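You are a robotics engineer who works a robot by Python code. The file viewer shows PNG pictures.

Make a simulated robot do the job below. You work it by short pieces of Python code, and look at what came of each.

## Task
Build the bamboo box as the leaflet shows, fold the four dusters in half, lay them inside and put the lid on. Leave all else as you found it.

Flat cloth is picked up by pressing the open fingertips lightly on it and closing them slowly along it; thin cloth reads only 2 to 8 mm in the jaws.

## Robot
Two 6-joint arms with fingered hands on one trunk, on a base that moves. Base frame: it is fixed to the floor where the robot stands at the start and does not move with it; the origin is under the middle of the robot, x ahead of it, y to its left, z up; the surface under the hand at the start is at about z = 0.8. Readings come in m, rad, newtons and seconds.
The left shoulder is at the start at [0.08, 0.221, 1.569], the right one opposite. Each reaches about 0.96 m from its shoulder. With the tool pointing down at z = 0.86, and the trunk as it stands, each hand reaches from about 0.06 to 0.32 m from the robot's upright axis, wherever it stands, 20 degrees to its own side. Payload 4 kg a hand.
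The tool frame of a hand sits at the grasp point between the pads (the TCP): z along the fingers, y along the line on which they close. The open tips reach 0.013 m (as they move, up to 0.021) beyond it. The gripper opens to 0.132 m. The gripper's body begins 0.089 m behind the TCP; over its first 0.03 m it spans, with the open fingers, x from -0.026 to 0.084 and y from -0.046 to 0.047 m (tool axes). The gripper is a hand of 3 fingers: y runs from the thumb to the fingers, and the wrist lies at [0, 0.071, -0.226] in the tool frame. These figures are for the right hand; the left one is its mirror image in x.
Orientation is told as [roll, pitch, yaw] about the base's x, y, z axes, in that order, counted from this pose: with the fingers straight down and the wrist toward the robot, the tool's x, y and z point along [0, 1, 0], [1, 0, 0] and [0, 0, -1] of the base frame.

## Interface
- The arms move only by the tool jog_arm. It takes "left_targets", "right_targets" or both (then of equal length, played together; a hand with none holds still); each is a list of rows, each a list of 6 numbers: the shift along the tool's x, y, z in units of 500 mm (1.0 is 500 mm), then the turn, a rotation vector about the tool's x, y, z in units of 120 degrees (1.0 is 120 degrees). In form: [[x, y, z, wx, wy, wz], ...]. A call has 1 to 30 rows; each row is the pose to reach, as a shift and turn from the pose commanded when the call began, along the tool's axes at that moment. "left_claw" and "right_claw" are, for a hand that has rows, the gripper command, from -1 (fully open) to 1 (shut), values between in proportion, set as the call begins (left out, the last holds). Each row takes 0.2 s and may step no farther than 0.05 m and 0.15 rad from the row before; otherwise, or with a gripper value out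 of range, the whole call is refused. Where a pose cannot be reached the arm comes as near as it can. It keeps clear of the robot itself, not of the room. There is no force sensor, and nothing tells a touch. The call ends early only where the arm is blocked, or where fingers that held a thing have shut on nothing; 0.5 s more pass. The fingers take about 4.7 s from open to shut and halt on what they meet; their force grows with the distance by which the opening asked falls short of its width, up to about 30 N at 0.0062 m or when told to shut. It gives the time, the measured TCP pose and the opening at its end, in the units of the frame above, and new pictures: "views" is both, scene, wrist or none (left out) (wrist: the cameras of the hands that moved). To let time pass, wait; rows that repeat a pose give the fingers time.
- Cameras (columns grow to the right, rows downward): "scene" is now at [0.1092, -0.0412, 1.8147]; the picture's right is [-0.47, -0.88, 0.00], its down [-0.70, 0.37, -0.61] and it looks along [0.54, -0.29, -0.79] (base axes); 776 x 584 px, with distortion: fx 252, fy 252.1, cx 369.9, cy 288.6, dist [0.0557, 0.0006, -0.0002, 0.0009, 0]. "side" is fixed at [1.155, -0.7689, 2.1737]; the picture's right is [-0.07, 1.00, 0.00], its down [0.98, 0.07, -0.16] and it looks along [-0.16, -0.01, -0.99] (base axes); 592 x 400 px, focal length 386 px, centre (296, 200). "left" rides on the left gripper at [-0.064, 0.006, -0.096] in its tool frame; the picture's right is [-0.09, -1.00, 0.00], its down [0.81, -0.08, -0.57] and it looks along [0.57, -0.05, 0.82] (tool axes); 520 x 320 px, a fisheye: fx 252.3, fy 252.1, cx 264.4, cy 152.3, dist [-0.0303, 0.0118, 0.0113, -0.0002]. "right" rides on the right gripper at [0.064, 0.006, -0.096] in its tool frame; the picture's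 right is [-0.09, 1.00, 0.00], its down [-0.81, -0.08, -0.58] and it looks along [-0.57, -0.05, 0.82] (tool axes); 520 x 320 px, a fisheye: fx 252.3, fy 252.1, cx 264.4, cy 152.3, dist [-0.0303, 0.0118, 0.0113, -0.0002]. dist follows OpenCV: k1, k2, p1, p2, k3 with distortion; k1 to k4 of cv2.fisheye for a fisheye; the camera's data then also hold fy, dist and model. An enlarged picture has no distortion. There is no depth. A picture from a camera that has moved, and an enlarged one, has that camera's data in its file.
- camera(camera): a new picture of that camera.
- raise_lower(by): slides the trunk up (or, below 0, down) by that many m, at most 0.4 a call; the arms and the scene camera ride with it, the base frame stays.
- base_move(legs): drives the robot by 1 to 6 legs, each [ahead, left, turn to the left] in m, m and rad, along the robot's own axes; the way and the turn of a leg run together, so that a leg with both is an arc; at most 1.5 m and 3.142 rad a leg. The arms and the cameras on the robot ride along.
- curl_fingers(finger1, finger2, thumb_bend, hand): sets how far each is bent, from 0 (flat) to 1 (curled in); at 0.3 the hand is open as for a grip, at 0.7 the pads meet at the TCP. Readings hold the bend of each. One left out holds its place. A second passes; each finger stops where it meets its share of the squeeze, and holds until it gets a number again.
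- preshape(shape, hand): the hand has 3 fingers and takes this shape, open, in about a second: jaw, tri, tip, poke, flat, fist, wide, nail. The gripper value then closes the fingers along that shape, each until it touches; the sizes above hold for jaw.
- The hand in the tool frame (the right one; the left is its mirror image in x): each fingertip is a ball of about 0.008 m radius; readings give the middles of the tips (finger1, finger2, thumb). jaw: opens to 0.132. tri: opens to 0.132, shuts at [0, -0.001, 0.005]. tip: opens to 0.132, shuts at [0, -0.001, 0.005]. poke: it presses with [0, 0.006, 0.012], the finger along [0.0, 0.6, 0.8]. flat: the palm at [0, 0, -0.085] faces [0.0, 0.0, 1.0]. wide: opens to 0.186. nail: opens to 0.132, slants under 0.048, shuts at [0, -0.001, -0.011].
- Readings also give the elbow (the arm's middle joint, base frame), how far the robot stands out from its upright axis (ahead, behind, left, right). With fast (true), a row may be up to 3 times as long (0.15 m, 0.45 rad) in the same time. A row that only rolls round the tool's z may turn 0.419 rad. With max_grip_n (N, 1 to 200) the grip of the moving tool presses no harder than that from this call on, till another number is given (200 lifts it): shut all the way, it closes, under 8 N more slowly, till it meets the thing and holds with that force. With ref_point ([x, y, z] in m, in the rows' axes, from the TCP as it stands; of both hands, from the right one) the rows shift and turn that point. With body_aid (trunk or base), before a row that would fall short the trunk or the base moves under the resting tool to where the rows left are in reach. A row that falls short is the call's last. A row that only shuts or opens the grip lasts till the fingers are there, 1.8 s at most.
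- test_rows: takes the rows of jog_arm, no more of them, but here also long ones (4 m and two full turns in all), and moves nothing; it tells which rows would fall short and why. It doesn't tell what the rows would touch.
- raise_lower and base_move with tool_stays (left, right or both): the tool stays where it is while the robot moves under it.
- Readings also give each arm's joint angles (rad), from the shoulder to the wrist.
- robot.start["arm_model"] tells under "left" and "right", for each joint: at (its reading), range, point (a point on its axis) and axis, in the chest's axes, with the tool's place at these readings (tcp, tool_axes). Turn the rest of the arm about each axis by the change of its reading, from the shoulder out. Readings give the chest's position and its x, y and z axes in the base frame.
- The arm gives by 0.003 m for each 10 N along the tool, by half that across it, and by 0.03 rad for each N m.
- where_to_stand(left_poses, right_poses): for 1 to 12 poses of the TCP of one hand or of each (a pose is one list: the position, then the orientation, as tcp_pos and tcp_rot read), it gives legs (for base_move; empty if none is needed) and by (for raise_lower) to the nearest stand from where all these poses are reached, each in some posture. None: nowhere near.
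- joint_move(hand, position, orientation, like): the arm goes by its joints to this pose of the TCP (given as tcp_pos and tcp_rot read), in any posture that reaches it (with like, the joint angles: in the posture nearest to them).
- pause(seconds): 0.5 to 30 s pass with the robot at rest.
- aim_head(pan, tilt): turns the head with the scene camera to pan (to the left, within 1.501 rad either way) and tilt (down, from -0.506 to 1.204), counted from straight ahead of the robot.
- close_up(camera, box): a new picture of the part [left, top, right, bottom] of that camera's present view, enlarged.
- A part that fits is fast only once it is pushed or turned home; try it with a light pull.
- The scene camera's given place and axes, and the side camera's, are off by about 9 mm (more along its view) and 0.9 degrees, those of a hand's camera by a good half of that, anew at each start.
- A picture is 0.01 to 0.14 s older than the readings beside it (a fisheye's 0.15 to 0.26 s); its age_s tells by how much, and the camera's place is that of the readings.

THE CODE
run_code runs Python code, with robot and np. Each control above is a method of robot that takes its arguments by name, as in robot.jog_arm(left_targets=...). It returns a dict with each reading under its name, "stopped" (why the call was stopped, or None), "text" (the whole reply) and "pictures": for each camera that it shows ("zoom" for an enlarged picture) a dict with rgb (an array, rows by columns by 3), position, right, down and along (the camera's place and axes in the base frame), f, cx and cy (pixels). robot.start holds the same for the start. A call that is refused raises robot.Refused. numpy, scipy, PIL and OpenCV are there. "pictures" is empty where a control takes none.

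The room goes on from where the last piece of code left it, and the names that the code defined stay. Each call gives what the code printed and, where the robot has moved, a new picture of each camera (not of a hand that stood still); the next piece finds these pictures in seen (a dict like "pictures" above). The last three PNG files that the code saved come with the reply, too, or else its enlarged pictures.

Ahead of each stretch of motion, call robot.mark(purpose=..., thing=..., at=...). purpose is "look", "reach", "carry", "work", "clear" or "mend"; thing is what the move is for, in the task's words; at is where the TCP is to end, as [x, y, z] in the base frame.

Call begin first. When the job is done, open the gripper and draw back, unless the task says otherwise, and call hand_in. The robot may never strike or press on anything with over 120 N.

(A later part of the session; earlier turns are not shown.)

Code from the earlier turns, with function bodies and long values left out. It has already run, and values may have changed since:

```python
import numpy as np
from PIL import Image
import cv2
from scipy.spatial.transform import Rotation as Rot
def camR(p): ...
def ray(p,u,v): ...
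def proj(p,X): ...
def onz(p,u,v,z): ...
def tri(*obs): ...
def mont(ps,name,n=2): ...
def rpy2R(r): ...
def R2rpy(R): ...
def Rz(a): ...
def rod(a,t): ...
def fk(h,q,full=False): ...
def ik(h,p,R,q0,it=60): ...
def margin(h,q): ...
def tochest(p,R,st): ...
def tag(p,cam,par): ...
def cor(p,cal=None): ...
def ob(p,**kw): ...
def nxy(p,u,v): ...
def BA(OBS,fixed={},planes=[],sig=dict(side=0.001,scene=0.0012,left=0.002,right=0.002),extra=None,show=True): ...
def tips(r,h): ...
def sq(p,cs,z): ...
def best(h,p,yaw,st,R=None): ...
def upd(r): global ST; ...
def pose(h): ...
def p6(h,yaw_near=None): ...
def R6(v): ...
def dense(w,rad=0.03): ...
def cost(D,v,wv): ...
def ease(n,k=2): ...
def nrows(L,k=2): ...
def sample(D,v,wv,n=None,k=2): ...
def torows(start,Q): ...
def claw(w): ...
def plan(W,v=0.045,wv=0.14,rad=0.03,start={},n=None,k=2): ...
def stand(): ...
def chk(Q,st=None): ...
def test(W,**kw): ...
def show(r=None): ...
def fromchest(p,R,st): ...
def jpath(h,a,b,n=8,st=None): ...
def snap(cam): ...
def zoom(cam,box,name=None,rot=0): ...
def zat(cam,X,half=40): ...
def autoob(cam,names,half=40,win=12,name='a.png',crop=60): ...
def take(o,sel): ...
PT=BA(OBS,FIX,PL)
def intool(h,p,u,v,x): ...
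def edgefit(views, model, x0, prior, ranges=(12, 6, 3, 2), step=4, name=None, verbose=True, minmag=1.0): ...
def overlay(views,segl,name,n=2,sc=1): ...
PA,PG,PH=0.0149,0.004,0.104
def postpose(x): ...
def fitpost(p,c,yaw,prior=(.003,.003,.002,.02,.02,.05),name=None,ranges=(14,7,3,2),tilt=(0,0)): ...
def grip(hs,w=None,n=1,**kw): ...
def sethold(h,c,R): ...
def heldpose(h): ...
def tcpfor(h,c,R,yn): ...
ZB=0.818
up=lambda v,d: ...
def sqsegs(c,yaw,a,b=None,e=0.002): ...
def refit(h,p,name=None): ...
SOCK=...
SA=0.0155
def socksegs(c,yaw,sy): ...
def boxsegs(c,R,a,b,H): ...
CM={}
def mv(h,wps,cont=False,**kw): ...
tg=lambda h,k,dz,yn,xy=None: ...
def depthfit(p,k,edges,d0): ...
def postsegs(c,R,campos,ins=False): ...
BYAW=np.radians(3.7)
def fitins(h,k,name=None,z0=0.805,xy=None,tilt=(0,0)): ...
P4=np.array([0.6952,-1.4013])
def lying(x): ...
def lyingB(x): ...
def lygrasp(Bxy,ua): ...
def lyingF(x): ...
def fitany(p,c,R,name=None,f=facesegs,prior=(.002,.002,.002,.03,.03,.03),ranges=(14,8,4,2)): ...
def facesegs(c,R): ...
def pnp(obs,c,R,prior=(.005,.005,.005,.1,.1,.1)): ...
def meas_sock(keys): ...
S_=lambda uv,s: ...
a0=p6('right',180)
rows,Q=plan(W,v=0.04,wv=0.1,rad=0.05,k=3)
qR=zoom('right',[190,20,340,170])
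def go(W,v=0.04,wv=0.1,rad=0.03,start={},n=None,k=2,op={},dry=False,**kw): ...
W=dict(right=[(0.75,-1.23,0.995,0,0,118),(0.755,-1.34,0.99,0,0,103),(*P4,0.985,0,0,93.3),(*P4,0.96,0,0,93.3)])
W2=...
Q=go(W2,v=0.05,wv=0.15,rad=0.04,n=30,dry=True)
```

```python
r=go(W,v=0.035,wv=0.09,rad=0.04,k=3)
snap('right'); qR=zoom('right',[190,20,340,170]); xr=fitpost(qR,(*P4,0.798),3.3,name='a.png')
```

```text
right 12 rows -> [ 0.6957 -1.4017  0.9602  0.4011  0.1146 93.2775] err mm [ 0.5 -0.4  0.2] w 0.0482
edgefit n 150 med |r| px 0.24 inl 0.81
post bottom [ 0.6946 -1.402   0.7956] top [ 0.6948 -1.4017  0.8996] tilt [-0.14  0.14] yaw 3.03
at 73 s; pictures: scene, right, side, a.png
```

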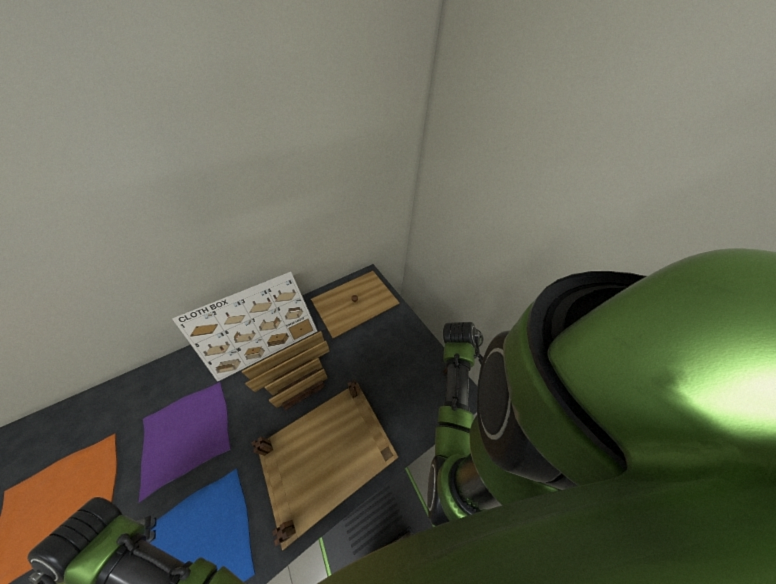

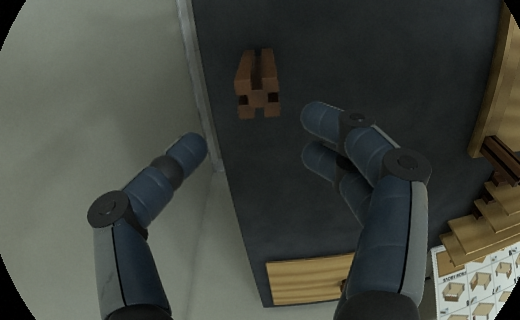

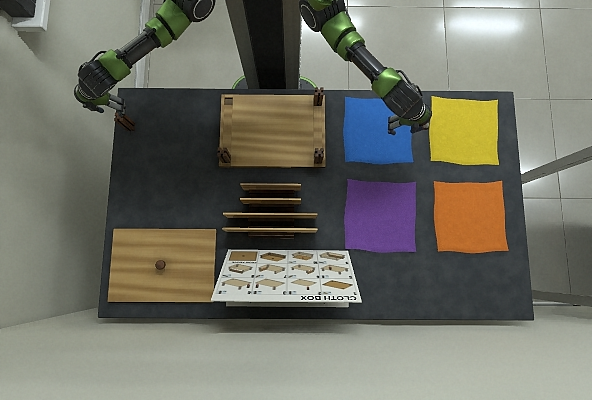

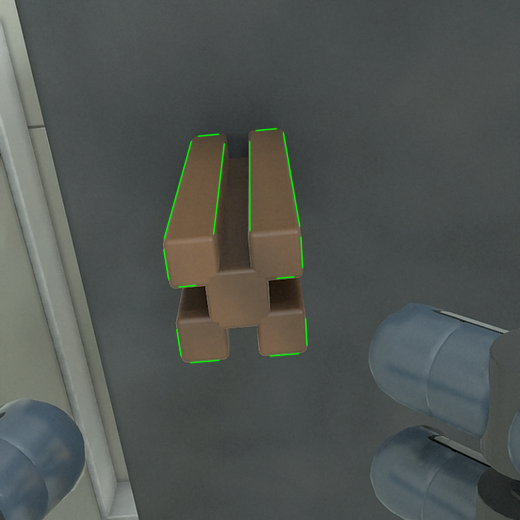

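```python
robot.mark(purpose='reach',thing='fourth corner post',at=[0.6943,-1.4017,0.882])
r=mv('right',[(0.6943,-1.4017,0.93,0,0,93.1),(0.6943,-1.4017,0.882,0,0,93.1)],v=0.018)
r=grip(['right'],max_grip_n=12)
snap('right'); qR=zoom('right',[170,30,360,220]); xr=fitpost(qR,(0.6943,-1.4017,0.7985),3.1,name='b.png'); sethold('right',*postpose(xr))
RK=Rz(BYAW+np.pi/2); T=tcpfor('right',(*SOCK['FR'],ZB+0.014),RK,180); print(T)
a0=p6('right',93)
W=dict(right=[up(a0,0.06),(0.765,-1.30,0.955,0,0,120),(0.70,-1.15,0.955,0,0,155),up(T,0.03),T])
robot.mark(purpose='carry',thing='fourth corner post to the front-right socket',at=list(T[:3]))
r=go(W,v=0.03,wv=0.09,rad=[0.03,0.06,0.06,0.02],k=3)
snap('right'); qR=zoom('right',[180,20,350,200]); xr=refit('right',qR,'a.png')
sR=zoom('right',[200,20,300,120],'c.png')
```

```text
right 7 rows -> [ 0.6953 -1.4014  0.8819 -0.2865  0.     93.3348] err mm [ 1.   0.3 -0.1] w 0.0482
right w 0.026 [ 0.6947 -1.4018  0.8814 -0.2865  0.     93.3348] [[0.012, 0.021, 0.0052], [-0.0123, 0.0207, 0.0043], [-0.0002, -0.0208, 0.0035]] None
edgefit n 164 med |r| px 0.49 inl 0.77
post bottom [ 0.6955 -1.4027  0.7989] top [ 0.6956 -1.4031  0.9029] tilt [0.21 0.07] yaw 2.04
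[  0.5746  -1.0484   0.9145  -0.3481   0.211  184.9945]
right 23 rows -> [  0.5761  -1.048    0.9153  -0.5157   0.     184.7322] err mm [1.5 0.4 0.8] w 0.026
edgefit n 142 med |r| px 0.35 inl 0.82
post bottom [ 0.577  -1.0483  0.8329] top [ 0.5768 -1.0484  0.9369] tilt [ 0.08 -0.1 ] yaw 93.89
at 82 s; pictures: scene, right, side, b.png, a.png, c.png
```

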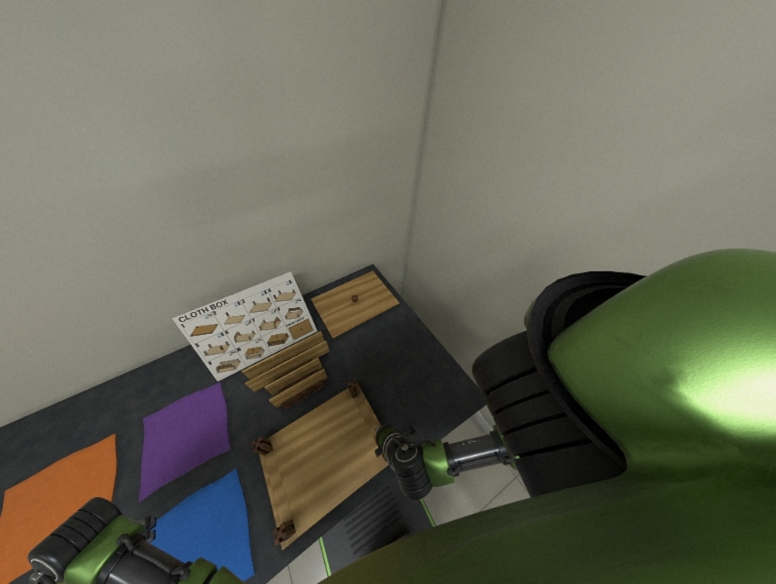

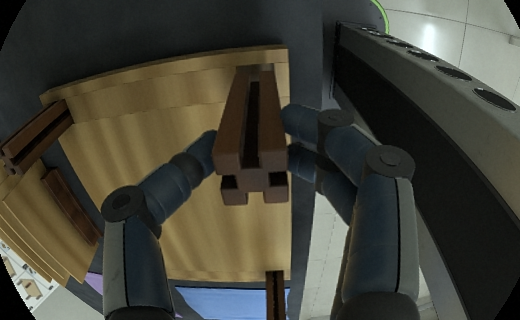

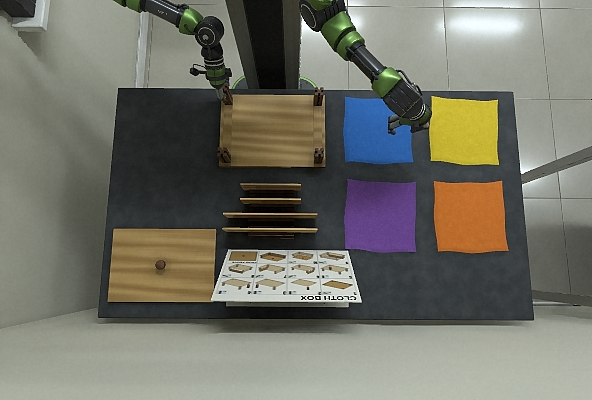

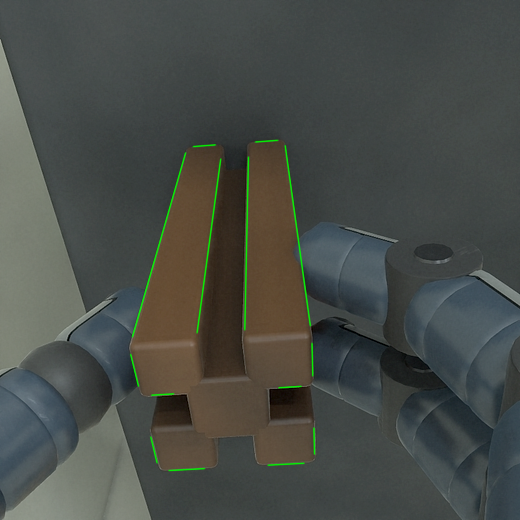

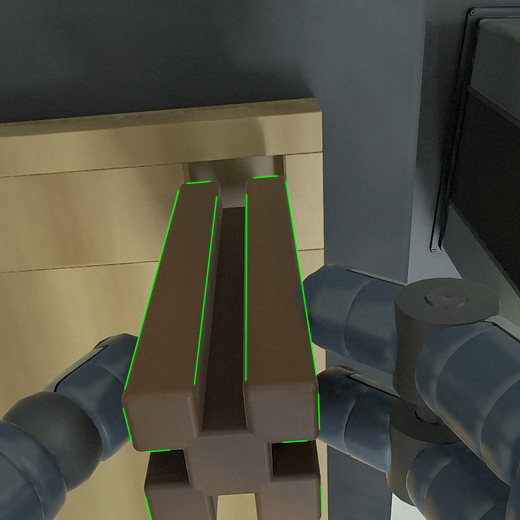

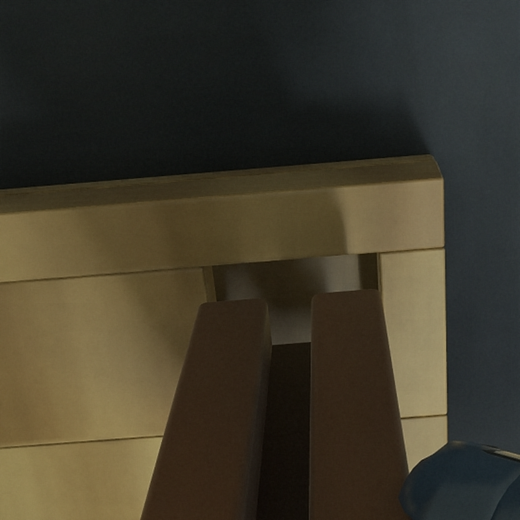

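```python
k1=onz(cor(sR),202,267,ZB); k2=onz(cor(sR),380,252.5,ZB); cs=(k1+k2)/2+Rz(BYAW)@[0,SA,0]; print(k1,k2,np.linalg.norm(k1-k2),cs,SOCK['FR'])
xy=cs[:2]; assert np.linalg.norm(xy-SOCK['FR'])<0.002
robot.mark(purpose='work',thing='put fourth post into front-right socket',at=list(T[:3]-[0,0,0.028]))
f_=lambda dz:tcpfor('right',(*xy,ZB+dz),RK,180)
r=mv('right',[f_(0.007),f_(-0.006)],v=0.005,rad=0.003)
err=p6('right')[2]-CM['right'][2]
if err<0.0015:
    r=mv('right',[f_(-0.0165)],cont=True,v=0.005)
print(heldpose('right')[0]); x=fitins('right','FR','a.png')
```

```text
[ 0.5933 -1.0632  0.818 ] [ 0.5623 -1.0653  0.818 ] 0.031008605075329067 [ 0.5768 -1.0488  0.818 ] [ 0.5758 -1.0475]
right 6 rows -> [  0.5762  -1.048    0.8949  -0.5157  -0.1146 184.7322] err mm [0.1 0.4 0.5] w 0.026
right 4 rows -> [  0.5761  -1.0478   0.8862  -0.5157   0.     184.7322] err mm [0.  0.6 2.3] w 0.0262
[ 0.577  -1.0481  0.8038]
edgefit n 142 med |r| px 0.28 inl 0.80
FR bottom [ 0.5764 -1.0484  0.803 ] top [ 0.5773 -1.0471  0.907 ] tilt [-0.67  0.5 ] yaw 4.64
at 85 s; pictures: scene, right, side, a.png
```

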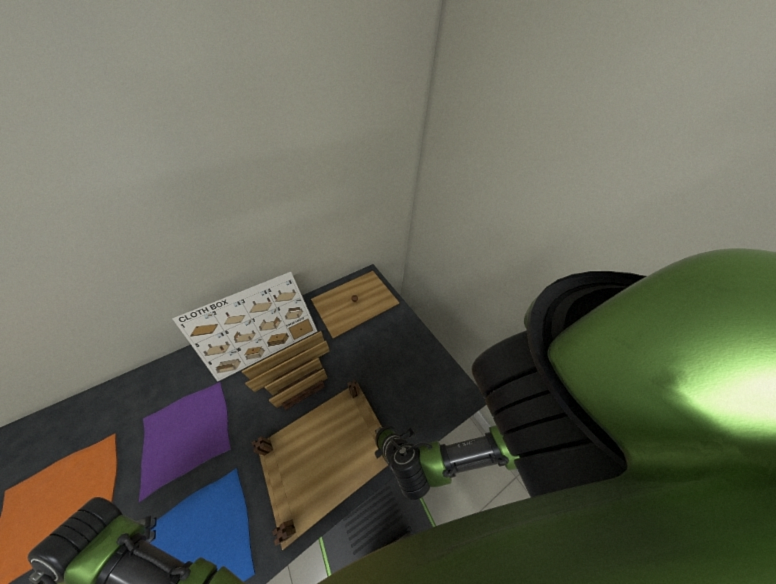

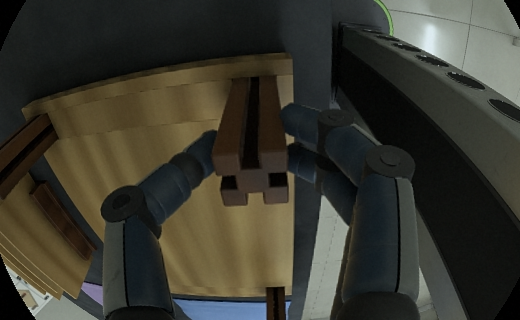

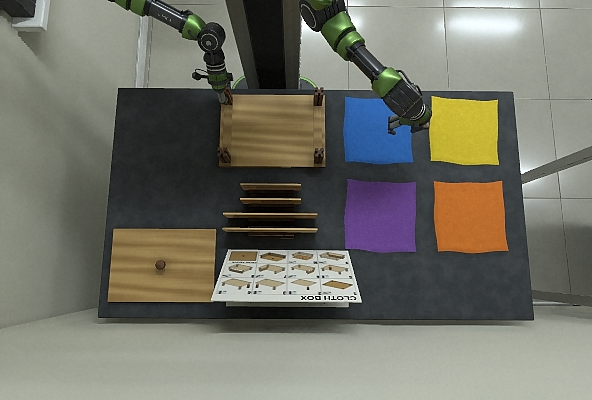

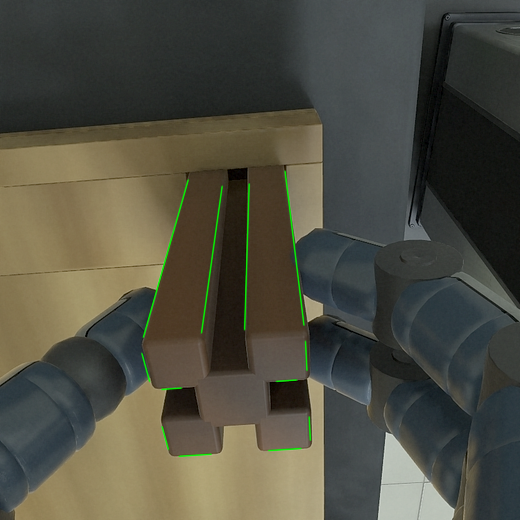

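```python
snap('side'); snap('scene')
def pansegs(c,R,L,T,H):
    # c: centre of the top face; local x along the length, y across
    s=[[(-L/2+.004,t,0),(L/2-.004,t,0)] for t in(T/2,-T/2)]+[[(l,-T/2+.001,0),(l,T/2-.001,0)] for l in(L/2,-L/2)]
    return np.array(s)@R.T+c
PAN={}
ends={}
for k in['s1','s2','l1','l2']:
    ends[k]=[zat('side',PT[k+e],12) for e in'RL']+[zat('scene',PT[k+e]-[0,0,0.02],22) for e in'RL']
mont([cv2.resize(p['rgb'][:,96:496] if p['cam']=='side' else p['rgb'][:,96:680],(400,400)) for k in ends for p in ends[k]],'a.png',4)
```

```text
at 85 s; pictures: a.png
```

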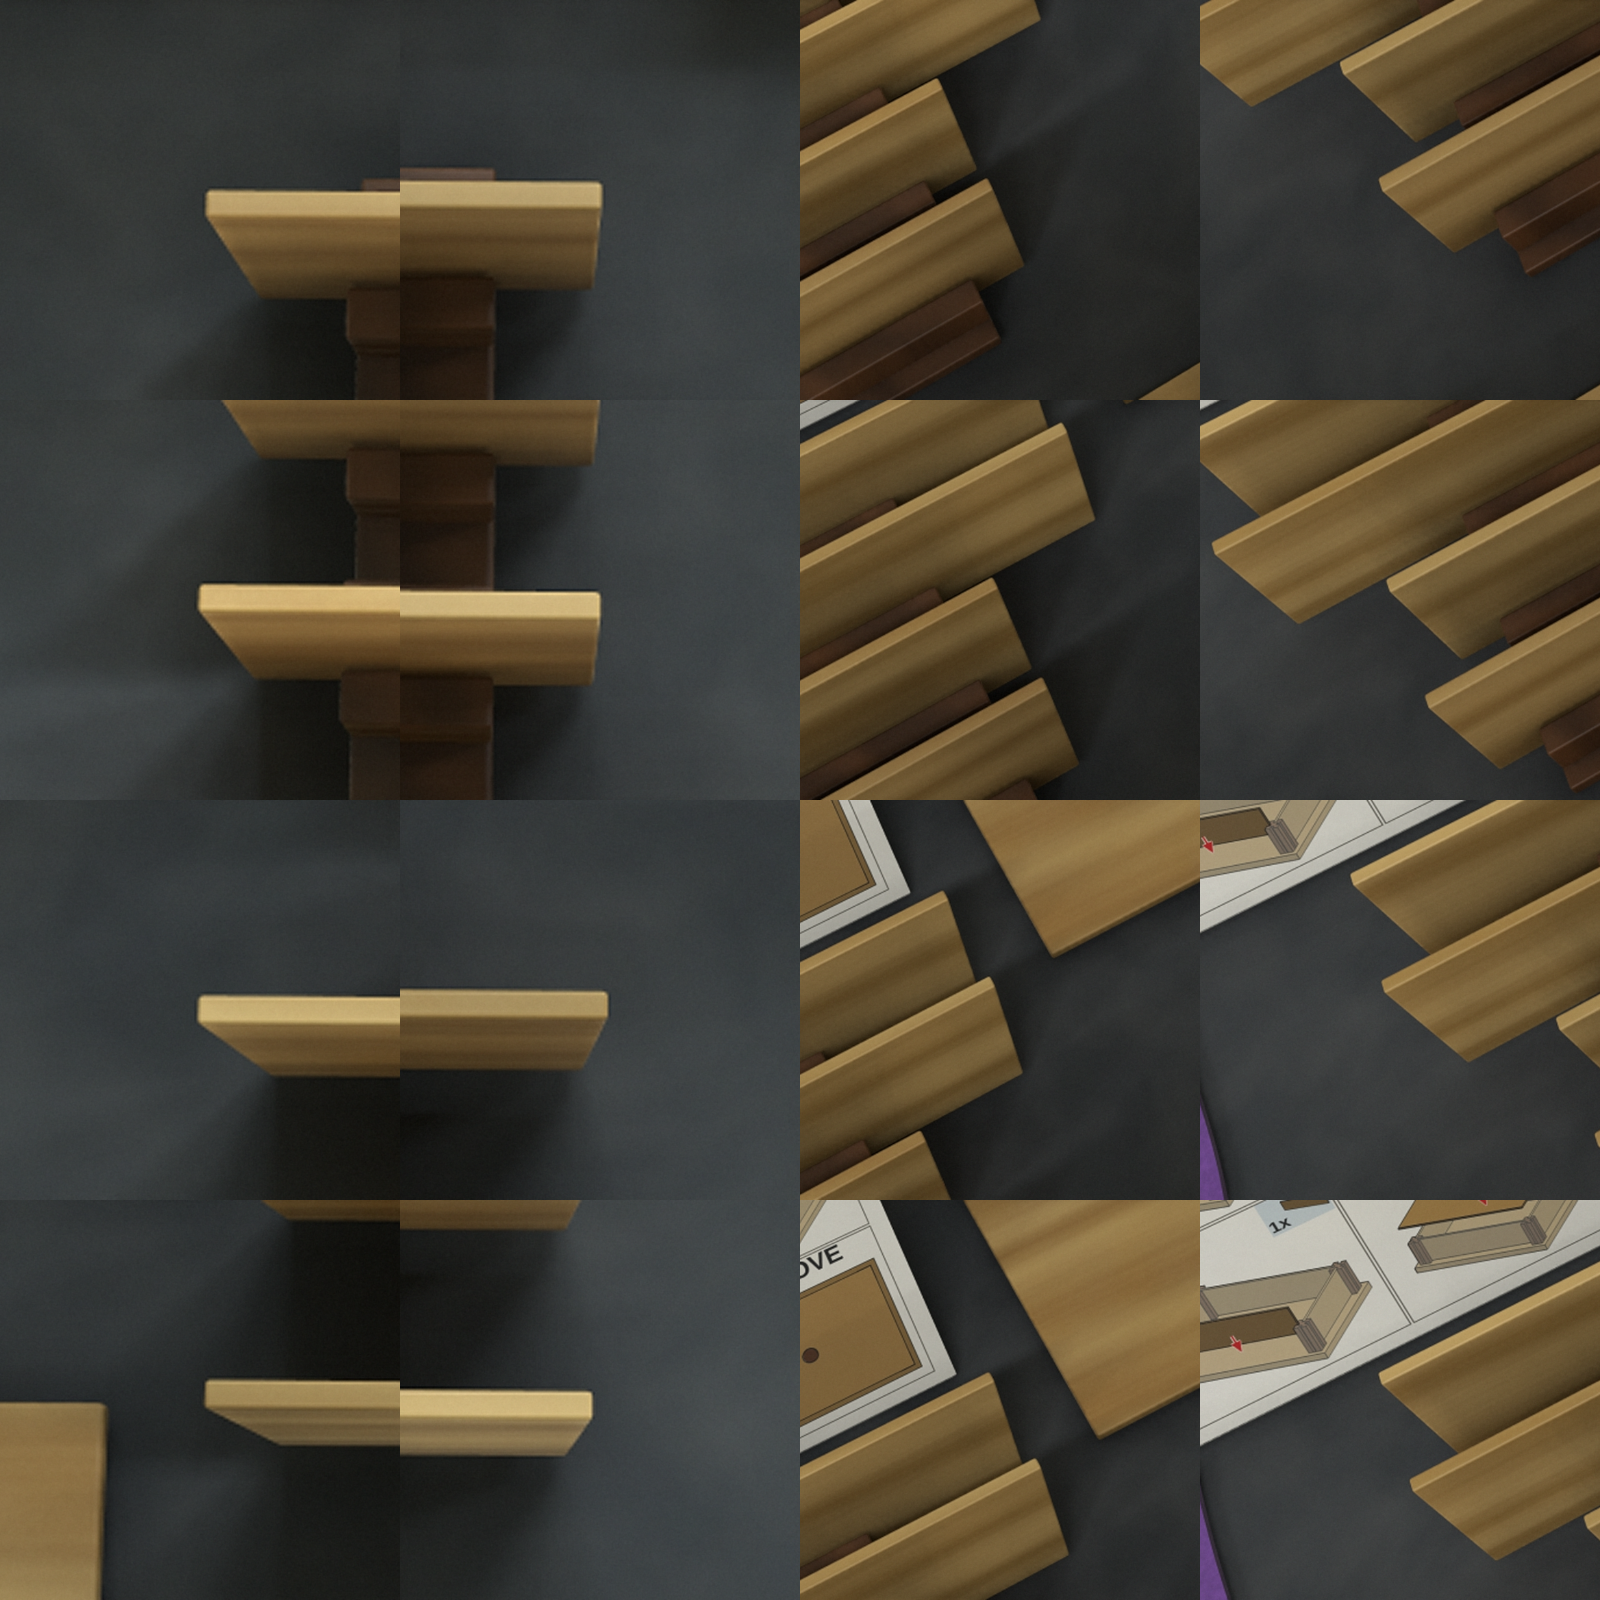

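```python
def silh(c,R,L,T,H,cam,nseg=6,crease=False,bev=0.0002):
    loc=R.T@(cam-c)-[0,0,H/2]; hs=np.array([L/2,T/2,H/2]); out=[]
    for ax in range(3):
        i,j=[k for k in range(3) if k!=ax]
        for si in(1,-1):
            for sj in(1,-1):
                vi=si*loc[i]>hs[i]; vj=sj*loc[j]>hs[j]
                if vi!=vj or(crease and vi and vj):
                    n=nseg if ax==0 else(2 if ax==2 else 1); e=min(0.002,hs[ax]*0.35); t=np.linspace(-hs[ax]+e,hs[ax]-e,n+1)
                    for a,b in zip(t[:-1],t[1:]):
                        P=np.zeros((2,3)); P[:,ax]=(a,b); P[:,i]=si*(hs[i]-bev); P[:,j]=sj*(hs[j]-bev); out.append(P+[0,0,H/2])
    return np.array(out)
def fitpanel(views,c,R,dims,prior=(.003,.003,.003,.02,.02,.02),dprior=(1e-5,1e-5,1e-5),name=None,ranges=(10,6,3,2),n=2,sel=None):
    cams=[cor(p)['position'] for p in views]; dims=np.array(dims)
    base=[silh(c,R,*dims,cp,nseg=10)/dims for cp in cams]
    if sel: base=[b[[sel(p,s*dims) for s in b]] for p,b in zip(views,base)]
    ps=lambda x:(c+x[:3],Rot.from_rotvec(x[3:6]).as_matrix()@R,dims+x[6:])
    def model(x):
        cc,RR,d=ps(x); return [(b*d)@RR.T+cc for b in base]
    x=edgefit(views,model,np.zeros(9),list(prior)+list(dprior),ranges=ranges)
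    if name: overlay(views,model(x),name,n=n)
    cc,RR,d=ps(x); print('panel c',cc,'yaw %.2f'%np.degrees(np.arctan2(RR[1,0],RR[0,0])),'slope %.2f'%np.degrees(RR[2,0]),'lean %.2f'%np.degrees(-RR[2,1]),'dims',d)
    return cc,RR,d
for k in['s1','s2','l1','l2']:
    m=(PT[k+'L']+PT[k+'R'])/2; dd=PT[k+'L']-PT[k+'R']
    PAN[k]=fitpanel(ends[k],m-[0,0,0.09],Rz(np.arctan2(dd[1],dd[0])),(np.linalg.norm(dd),0.006,0.09),dprior=(.002,.001,.004),name='p_%s.png'%k,n=4,sel=lambda p,s:abs(s[:,0]).min()>0.07)
Image.open('p_s1.png').resize((1552,292)).save('a.png')
```

```text
edgefit n 281 med |r| px 0.14 inl 0.93
panel c [ 0.8944 -0.8607  0.806 ] yaw 93.60 slope 0.01 lean 0.17 dims [0.2045 0.0056 0.0913]
edgefit n 272 med |r| px 0.18 inl 0.93
panel c [ 0.9444 -0.8574  0.8063] yaw 93.58 slope 0.06 lean 0.22 dims [0.2044 0.0058 0.0907]
edgefit n 491 med |r| px 0.15 inl 0.92
panel c [ 0.9943 -0.8543  0.8061] yaw 93.61 slope 0.10 lean 0.22 dims [0.3143 0.0059 0.0905]
edgefit n 475 med |r| px 0.11 inl 0.98
panel c [ 1.0439 -0.8514  0.8025] yaw 93.60 slope 0.03 lean -0.10 dims [0.3142 0.0063 0.0936]
at 85 s; pictures: a.png
```

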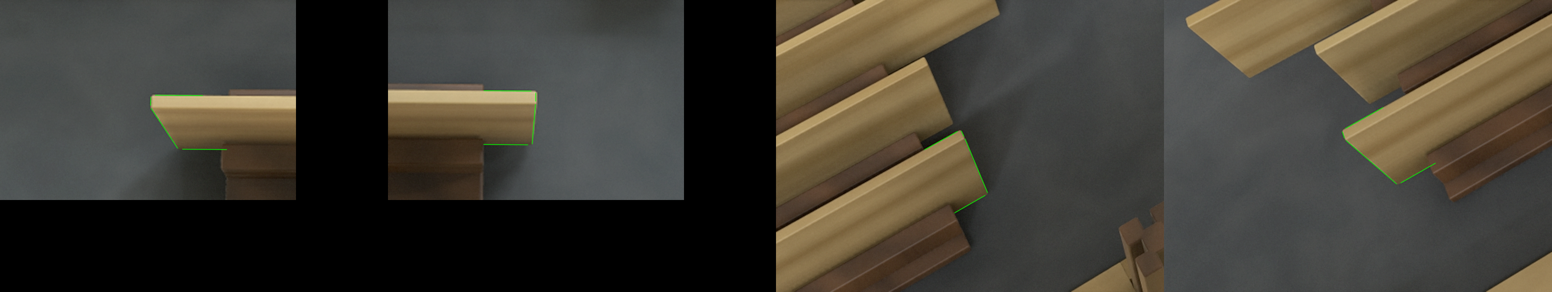

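```python
PD=dict(s1=(0.2045,0.006,0.09),s2=(0.2045,0.006,0.09),l1=(0.3143,0.006,0.09),l2=(0.3143,0.006,0.09))
PCEN={k:np.r_[PAN[k][0][:2],0.8063] for k in PAN}
def pgrasp(k,h,roll,depth=0.021):
    yaw=183.6 if h=='right' else -176.4
    v=np.r_[0,0,0,roll,0,yaw]; v[:3]=PCEN[k]+[0,0,0.09-depth]-R6(v)@[0,0,0.0045]; return v
GL=pgrasp('s1','left',15); GR=pgrasp('s2','right',-22); print(GL,GR)
for h,G,y,xy in(('left',GL,-86.3,(SOCK['FL']+SOCK['BL'])/2),('right',GR,93.7,(SOCK['FR']+SOCK['BR'])/2)):
    for z in(0.892,1.0): v=np.r_[xy,z,G[3],0,y]; print(h,z,best(h,v[:3],y,stand(),R6(v)))
    for dz in(0,0.125): v=up(G,dz); print(h,'rack',best(h,v[:3],v[5],stand(),R6(v)))
robot.mark(purpose='clear',thing='front-right post',at=[0.576,-1.048,0.96])
r=grip(['right'],0.046)
a0=p6('right',184)
W=dict(left=[(0.80,-0.66,1.0,6,0,-130),up(GL,0.11),up(GL,0.075)],right=[up(a0,0.085),(0.72,-1.07,0.995,-8,0,183.6),(0.87,-1.08,0.995,-22,0,183.6)])
Q=go(W,v=0.035,wv=0.1,rad=0.04,k=3,dry=True)
```

```text
[   0.8943   -0.8595    0.8796   15.        0.     -176.4   ] [  0.9445  -0.8591   0.8795 -22.       0.     183.6   ]
left 0.892 (np.float64(0.3928667231703369), array([-0.5976, -0.5771,  0.    ,  1.8876, -0.6797, -1.6143, -0.7358]))
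left 1.0 (np.float64(0.17209821335471398), array([-0.5971, -0.6433,  0.    ,  2.2407, -0.7085, -1.835 , -0.9215]))
left rack (np.float64(0.36508689386768767), array([-0.304 , -0.0557,  0.    ,  1.454 , -0.075 , -0.6664, -2.6369]))
left rack (np.float64(0.3337800421412904), array([-0.3041, -0.0875,  0.    ,  1.854 , -0.054 , -1.0339, -2.6682]))
right 0.892 (np.float64(0.25455813898392265), array([-1.001 , -0.4382,  0.    ,  1.7854, -0.669 , -1.7526, -0.4803]))
right 1.0 (np.float64(0.02580296005732019), array([-0.9991, -0.4915,  0.    ,  2.138 , -0.7288, -1.9813, -0.6827]))
right rack (np.float64(0.3836308364976344), array([-0.4644,  0.2113,  0.    ,  1.1037,  0.0303, -0.5365, -2.6183]))
right rack (np.float64(0.3970107766413373), array([-0.4636,  0.1492,  0.    ,  1.5561,  0.0201, -0.9267, -2.605 ]))
right w 0.0455 [   0.5757   -1.0482    0.884    -0.5157   -0.1146 -175.2678] [[0.0125, 0.0299, 0.0047], [-0.0116, 0.0315, 0.0052], [-0.0003, -0.0328, 0.0035]] None
left 19 margins 0.59 0.57 0.53 0.51 0.49 0.47 0.47 0.47 0.48 0.50 0.52 0.55 0.58 0.55 0.48 0.41 0.35 0.34 0.34 q [-0.3  -0.09  0.    1.71 -0.06 -0.89 -2.66]
right 19 margins 0.42 0.41 0.39 0.37 0.35 0.32 0.32 0.32 0.31 0.17 0.06 -1.00 -1.00 -1.00 -1.00 -1.00 -1.00 -1.00 -1.00 q [ 0.08 -0.17  0.    1.88  0.45 -1.06 -3.  ]
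right hand would fall short: row 13, 14, 15, 16, 17, 18, 19 (row 13: joint 6 at its end (1 is at the shoulder); short by 0.023 m and 0.035 rad; another posture of the arm reaches the last pose; with body_aid the robot looks for a place from which the rows are in reach)
left fingertips at the last pose, as now bent (base frame): [[0.864, -0.851, 0.947], [0.866, -0.874, 0.953], [0.928, -0.858, 0.951]]
right fingertips at the last pose, as now bent (base frame): [[0.841, -1.091, 0.987], [0.838, -1.069, 0.996], [0.902, -1.077, 0.993]]
at 86 s; pictures: scene, right, side
```

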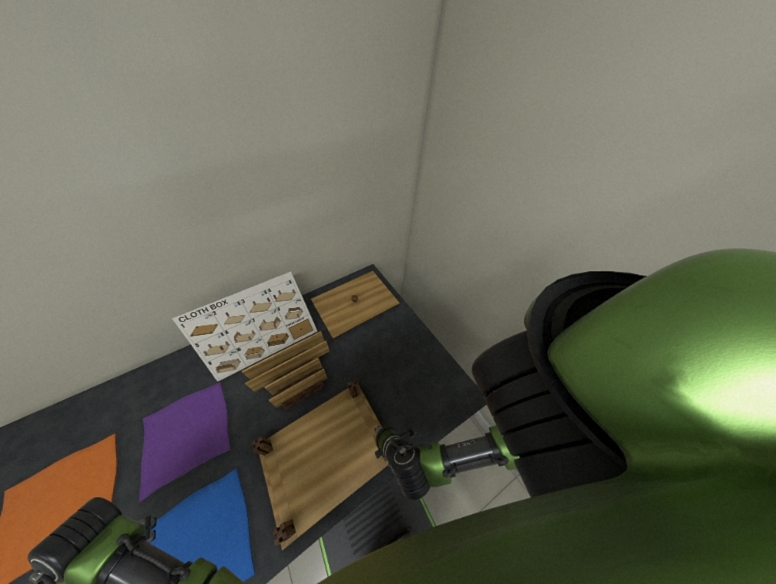

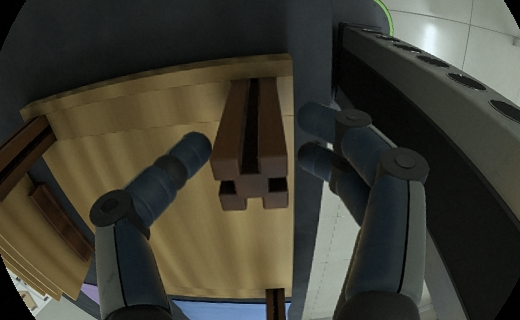

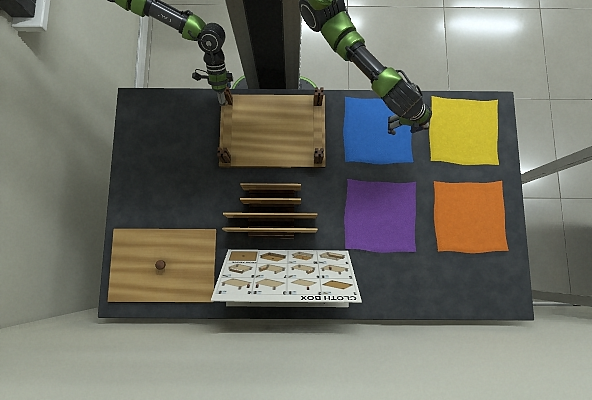

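```python
GR=pgrasp('s2','right',-28)
v=np.r_[(SOCK['FR']+SOCK['BR'])/2,0.998,-28,0,93.7]; print(best('right',v[:3],v[5],stand(),R6(v)))
W=dict(left=[(0.80,-0.66,1.0,6,0,-130),up(GL,0.11),up(GL,0.075)],right=[up(a0,0.085),(0.72,-1.08,0.995,-8,0,168),(0.86,-1.13,0.995,-20,0,152)])
robot.mark(purpose='reach',thing='first short panel',at=list(GL[:3]))
r=go(W,v=0.035,wv=0.1,rad=0.04,k=3,op=dict(left=0.026,right=0.026))
snap('left'); qL=zoom('left',[160,10,370,290])
overlay([qL],[np.concatenate([boxsegs(PCEN[k],Rz(np.radians(93.6)),PD[k][0]/2,0.003,0.09)[[4,10]] for k in('s1','s2')])],'a.png',sc=1.5)
```

```text
(np.float64(0.044695006074793264), array([-1.0907, -0.5232,  0.    ,  2.1219, -0.7628, -1.9624, -0.535 ]))
left 19 rows -> [   0.8955   -0.859     0.9548   14.7823    0.     -176.1845] err mm [1.2 0.5 0.2] w 0.0257
right 19 rows -> [  0.8601  -1.1307   0.9962 -19.8243   0.1146 152.0057] err mm [ 0.1 -0.7  1.2] w 0.0253
at 91 s; pictures: scene, right, left, side, a.png
```

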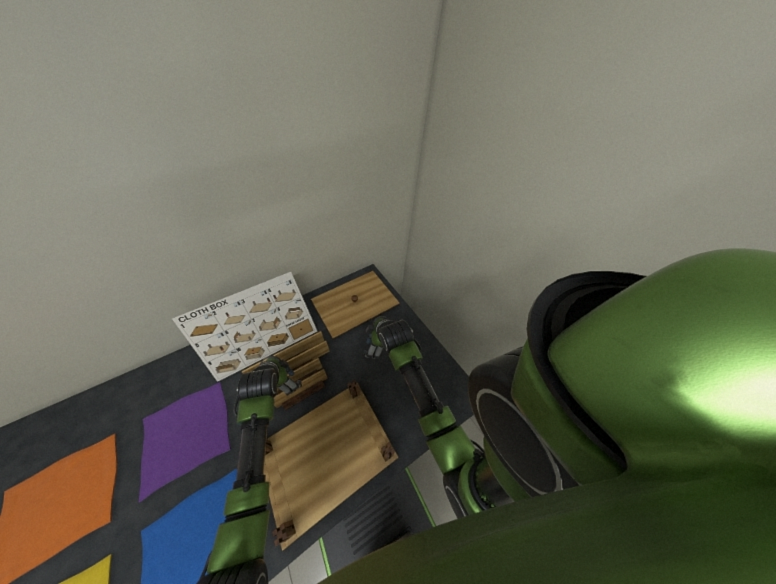

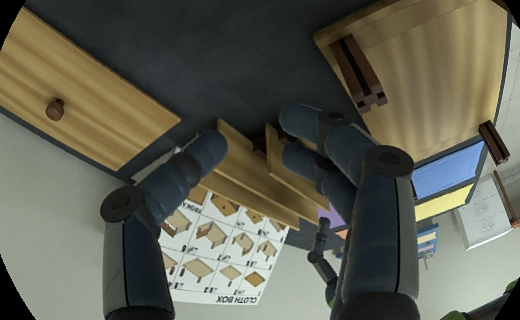

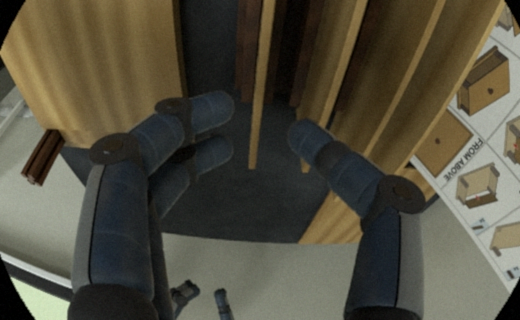

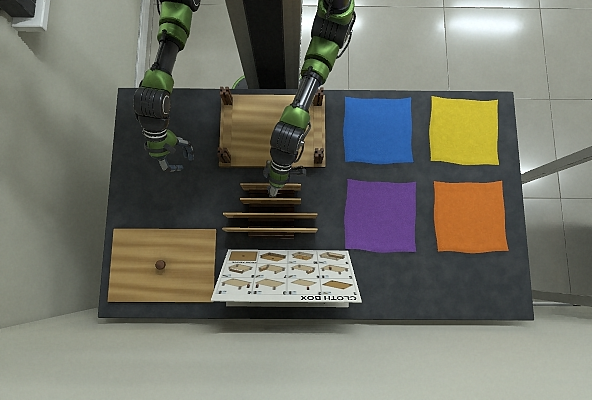

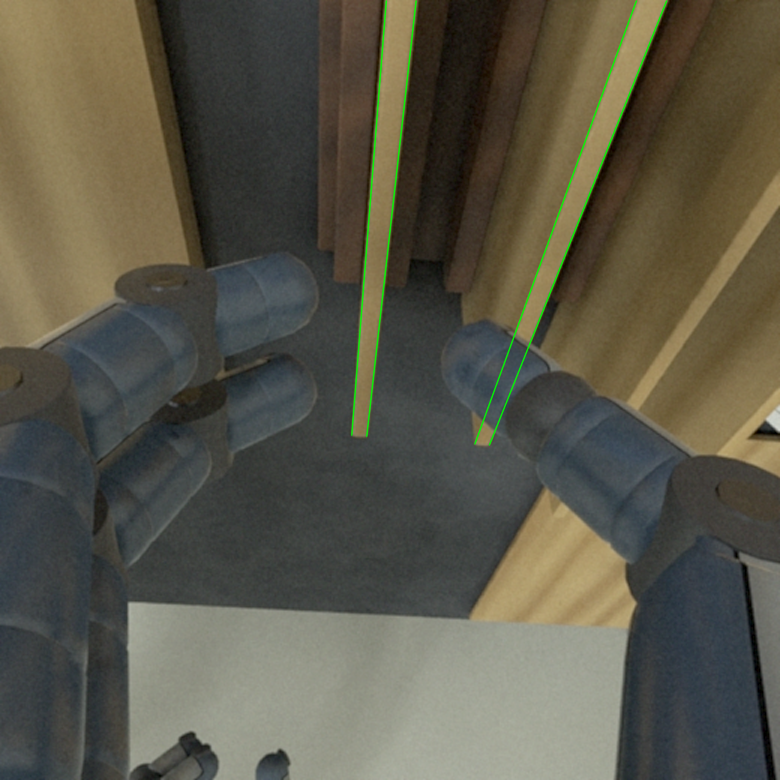

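```python
ZP=0.908
def topsegs(c,yaw,cam):
    a,g,e=PA,PG,0.0015; s=[]
    for k in range(4):
        Rk=Rz(yaw+k*np.pi/2); n=Rk[:,0]
        if np.dot(cam-c-a*n,n)<0.0:   # edge on the far side: a silhouette
            s+=[np.array([(a-0.0002,sg*(g+e),-0.0003),(a-0.0002,sg*(a-e),-0.0003)])@Rk.T for sg in(1,-1)]
        else:
            s+=[np.array([(a-0.0005,sg*(g+e),-0.0003),(a-0.0005,sg*(a-e),-0.0003)])@Rk.T for sg in(1,-1)]
        s+=[np.array([(0.008,sg*g,-0.0003),(a-e,sg*g,-0.0003)])@Rk.T for sg in(1,-1)]
    return np.array(s)+c
TOP={}
def meas_top(keys,cams=('side',),name='b.png'):
    for c in cams: snap(c)
    vs=[];sg=[]
    for k in keys:
        for c in cams:
            v=zat(c,(*SOCK[k],ZP),dict(side=16,scene=28)[c]); cp=cor(v)['position']; m=lambda x:[topsegs(np.r_[x[:2],ZP],x[2],cp)]
            x=edgefit([v],m,[*SOCK[k],BYAW],[.003,.003,.02],ranges=(7,4,2),verbose=False); vs.append(v); sg+=m(x)
            print(k,c,x[:2],'yaw %.1f'%np.degrees(x[2]),'vs socket',((x[:2]-SOCK[k])*1e3).round(1)); TOP[k,c]=x[:2]
    overlay(vs,sg,name,n=min(4,len(vs)))
meas_top(['FL','BL','FR','BR'])
robot.mark(purpose='reach',thing='first short panel',at=list(GL[:3]))
r=mv('left',[up(GL,0.04),GL],v=0.018)
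r=grip(['left'],max_grip_n=14)
snap('left');snap('side');snap('scene')
RP=Rz(np.radians(93.6))
def panviews(c,R,L,cams=('side','scene')):
    return [zat(cm,c+R@[s*(L/2-0.01),0,0.05],dict(side=17,scene=32)[cm]) for cm in cams for s in(1,-1)]
vs=panviews(PCEN['s1'],RP,0.2045)
c,R,d=fitpanel(vs,PCEN['s1'],RP,PD['s1'],name='a.png',sel=lambda p,s:abs(s[:,0]).min()>0.07); sethold('left',c,R)
```

```text
FL side [ 0.554  -0.7174] yaw 3.3 vs socket [-0.6  0.6]
BL side [ 0.7736 -0.7035] yaw 4.4 vs socket [-0.9 -0.8]
FR side [ 0.5753 -1.0482] yaw 4.1 vs socket [-0.6 -0.7]
BR side [ 0.7953 -1.0336] yaw 3.3 vs socket [ 0.3 -1.6]
left 6 rows -> [   0.895    -0.8598    0.88     15.1261    0.2865 -176.7002] err mm [ 0.7 -0.3  0.4] w 0.0257
left w 0.0022 [   0.895    -0.86      0.8797   15.0688    0.2865 -176.8148] [[-0.0116, 0.0081, 0.0047], [0.0128, 0.0076, 0.0052], [0.0001, -0.0104, 0.0039]] None
edgefit n 177 med |r| px 0.21 inl 0.89
panel c [ 0.895  -0.8603  0.8066] yaw 93.92 slope 0.04 lean 0.07 dims [0.2045 0.006  0.09  ]
at 94 s; pictures: scene, left, side, a.png
```

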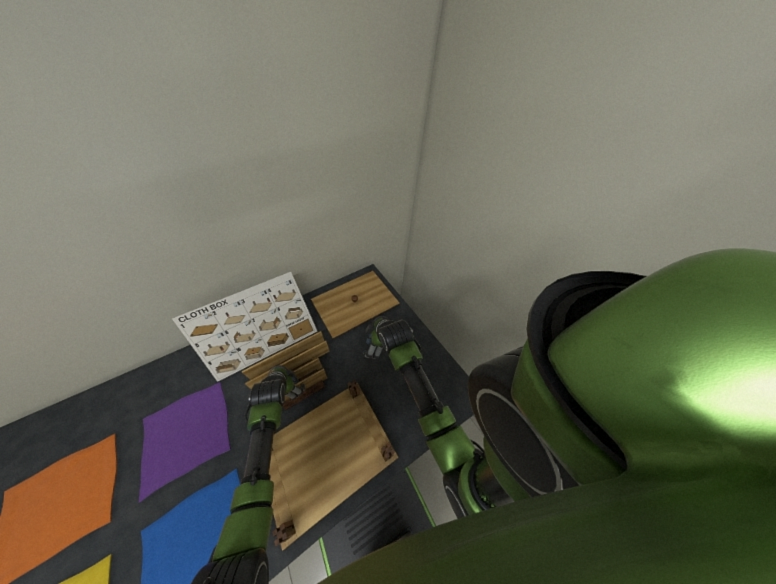

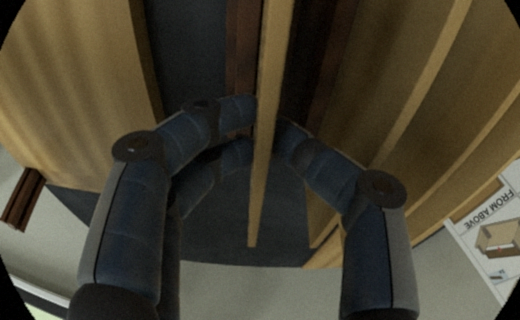

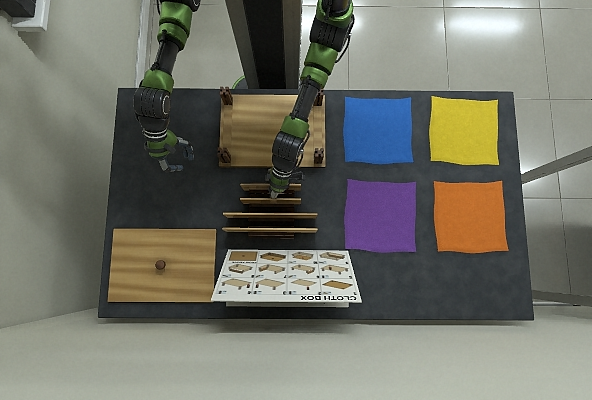

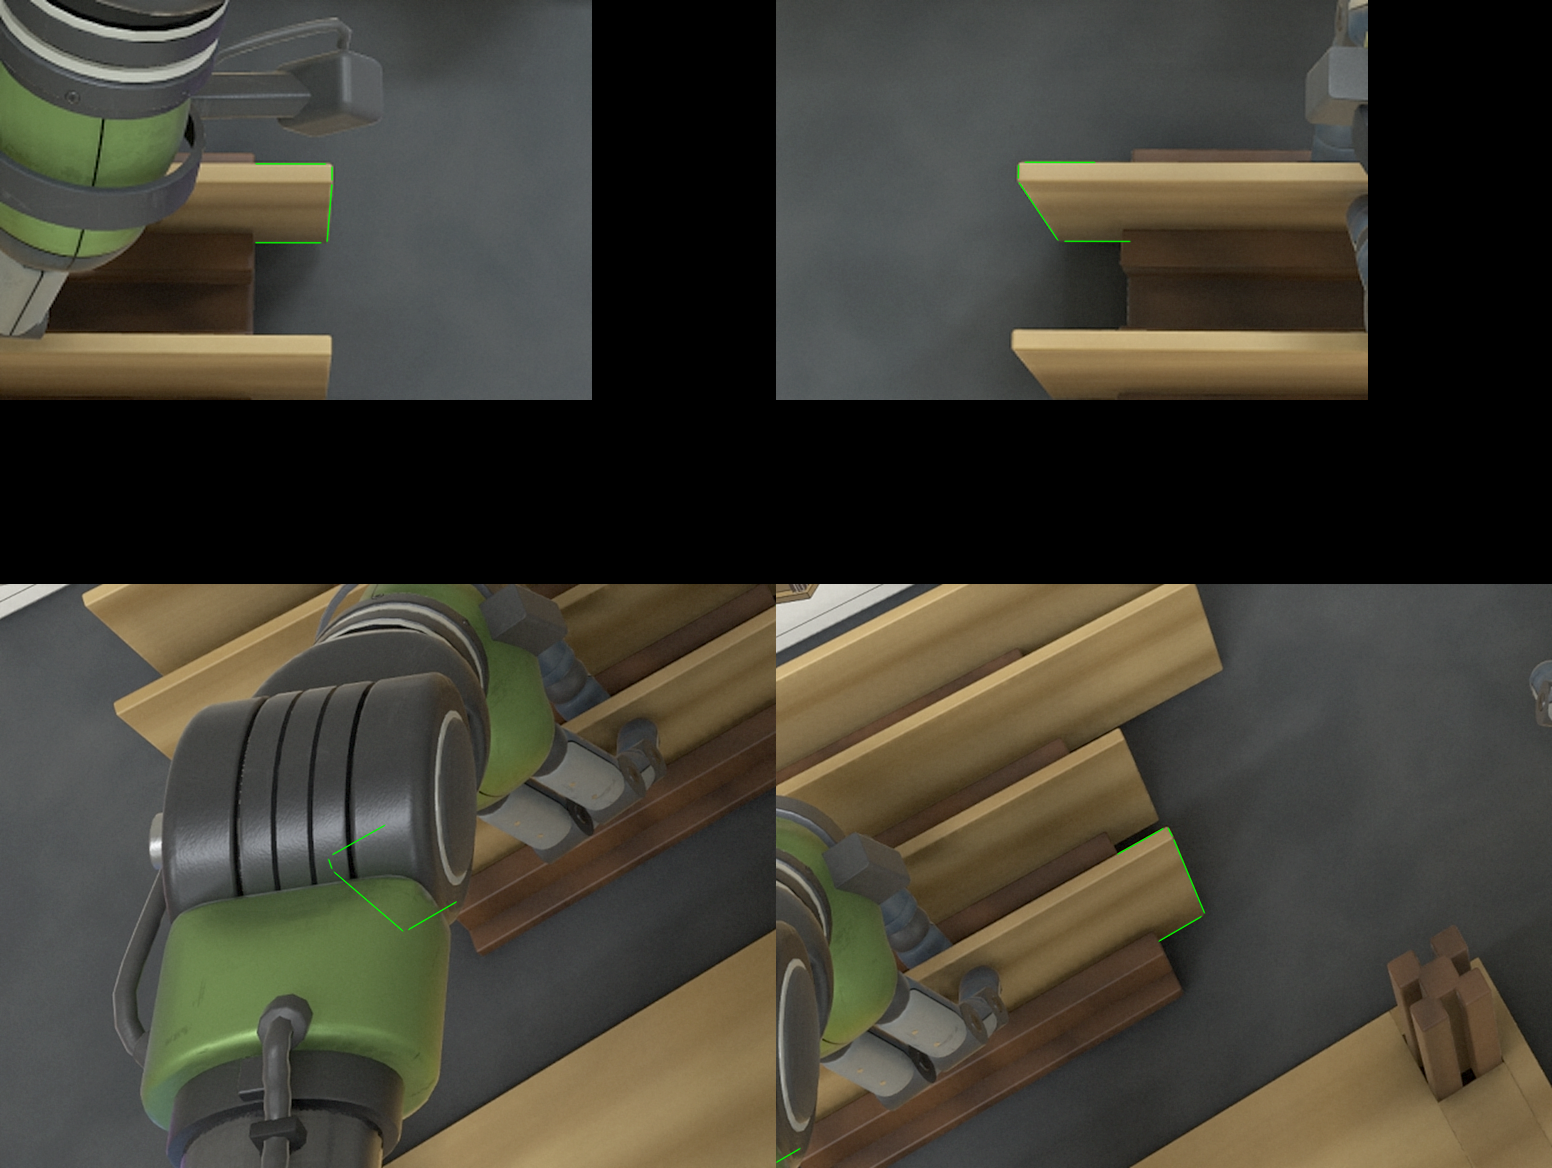

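```python
def wall(a,b,cam='side'):
    d=TOP[a,cam]-TOP[b,cam]; return (TOP[a,cam]+TOP[b,cam])/2,np.arctan2(d[1],d[0]),np.linalg.norm(d)
m,wy,wl_=wall('FL','BL'); print(m,np.degrees(wy),wl_)
T=tcpfor('left',(*m,ZP+0.010),Rz(wy),-86); a0=p6('left',-176); print(T)
W=dict(left=[up(a0,0.135),up(T,0.022),T])
robot.mark(purpose='carry',thing='first short panel to the left side',at=list(T[:3]))
r=go(W,v=0.03,wv=0.1,rad=[0.025,0.015],k=3)
snap('left');snap('side');snap('scene')
c,R=heldpose('left')
vs=panviews(c-[0,0,0.03],R,0.2045); qL=zoom('left',[190,90,330,230])
def drawall(vs,c,R,d,keys,name,n=2,sc=1):
    overlay(vs,[np.concatenate([silh(c,R,*d,cor(v)['position'],nseg=1)@R.T+c]+[topsegs(np.r_[TOP[k,'side'],ZP],BYAW,cor(v)['position']) for k in keys]) for v in vs],name,n=n,sc=sc)
drawall(vs,c,R,PD['s1'],['FL','BL'],'a.png'); drawall([qL],c,R,PD['s1'],['FL','BL'],'b.png',sc=1.5)
```

```text
[ 0.6638 -0.7104] -176.35940044084 0.2201339105761894
[  0.6634  -0.7104   0.9911  15.1112   0.2169 -87.0978]
left 23 rows -> [  0.6626  -0.7108   0.991   15.0115   0.     -86.6885] err mm [-0.8 -0.4 -0.1] w 0.002
at 100 s; pictures: scene, left, side, a.png, b.png
```

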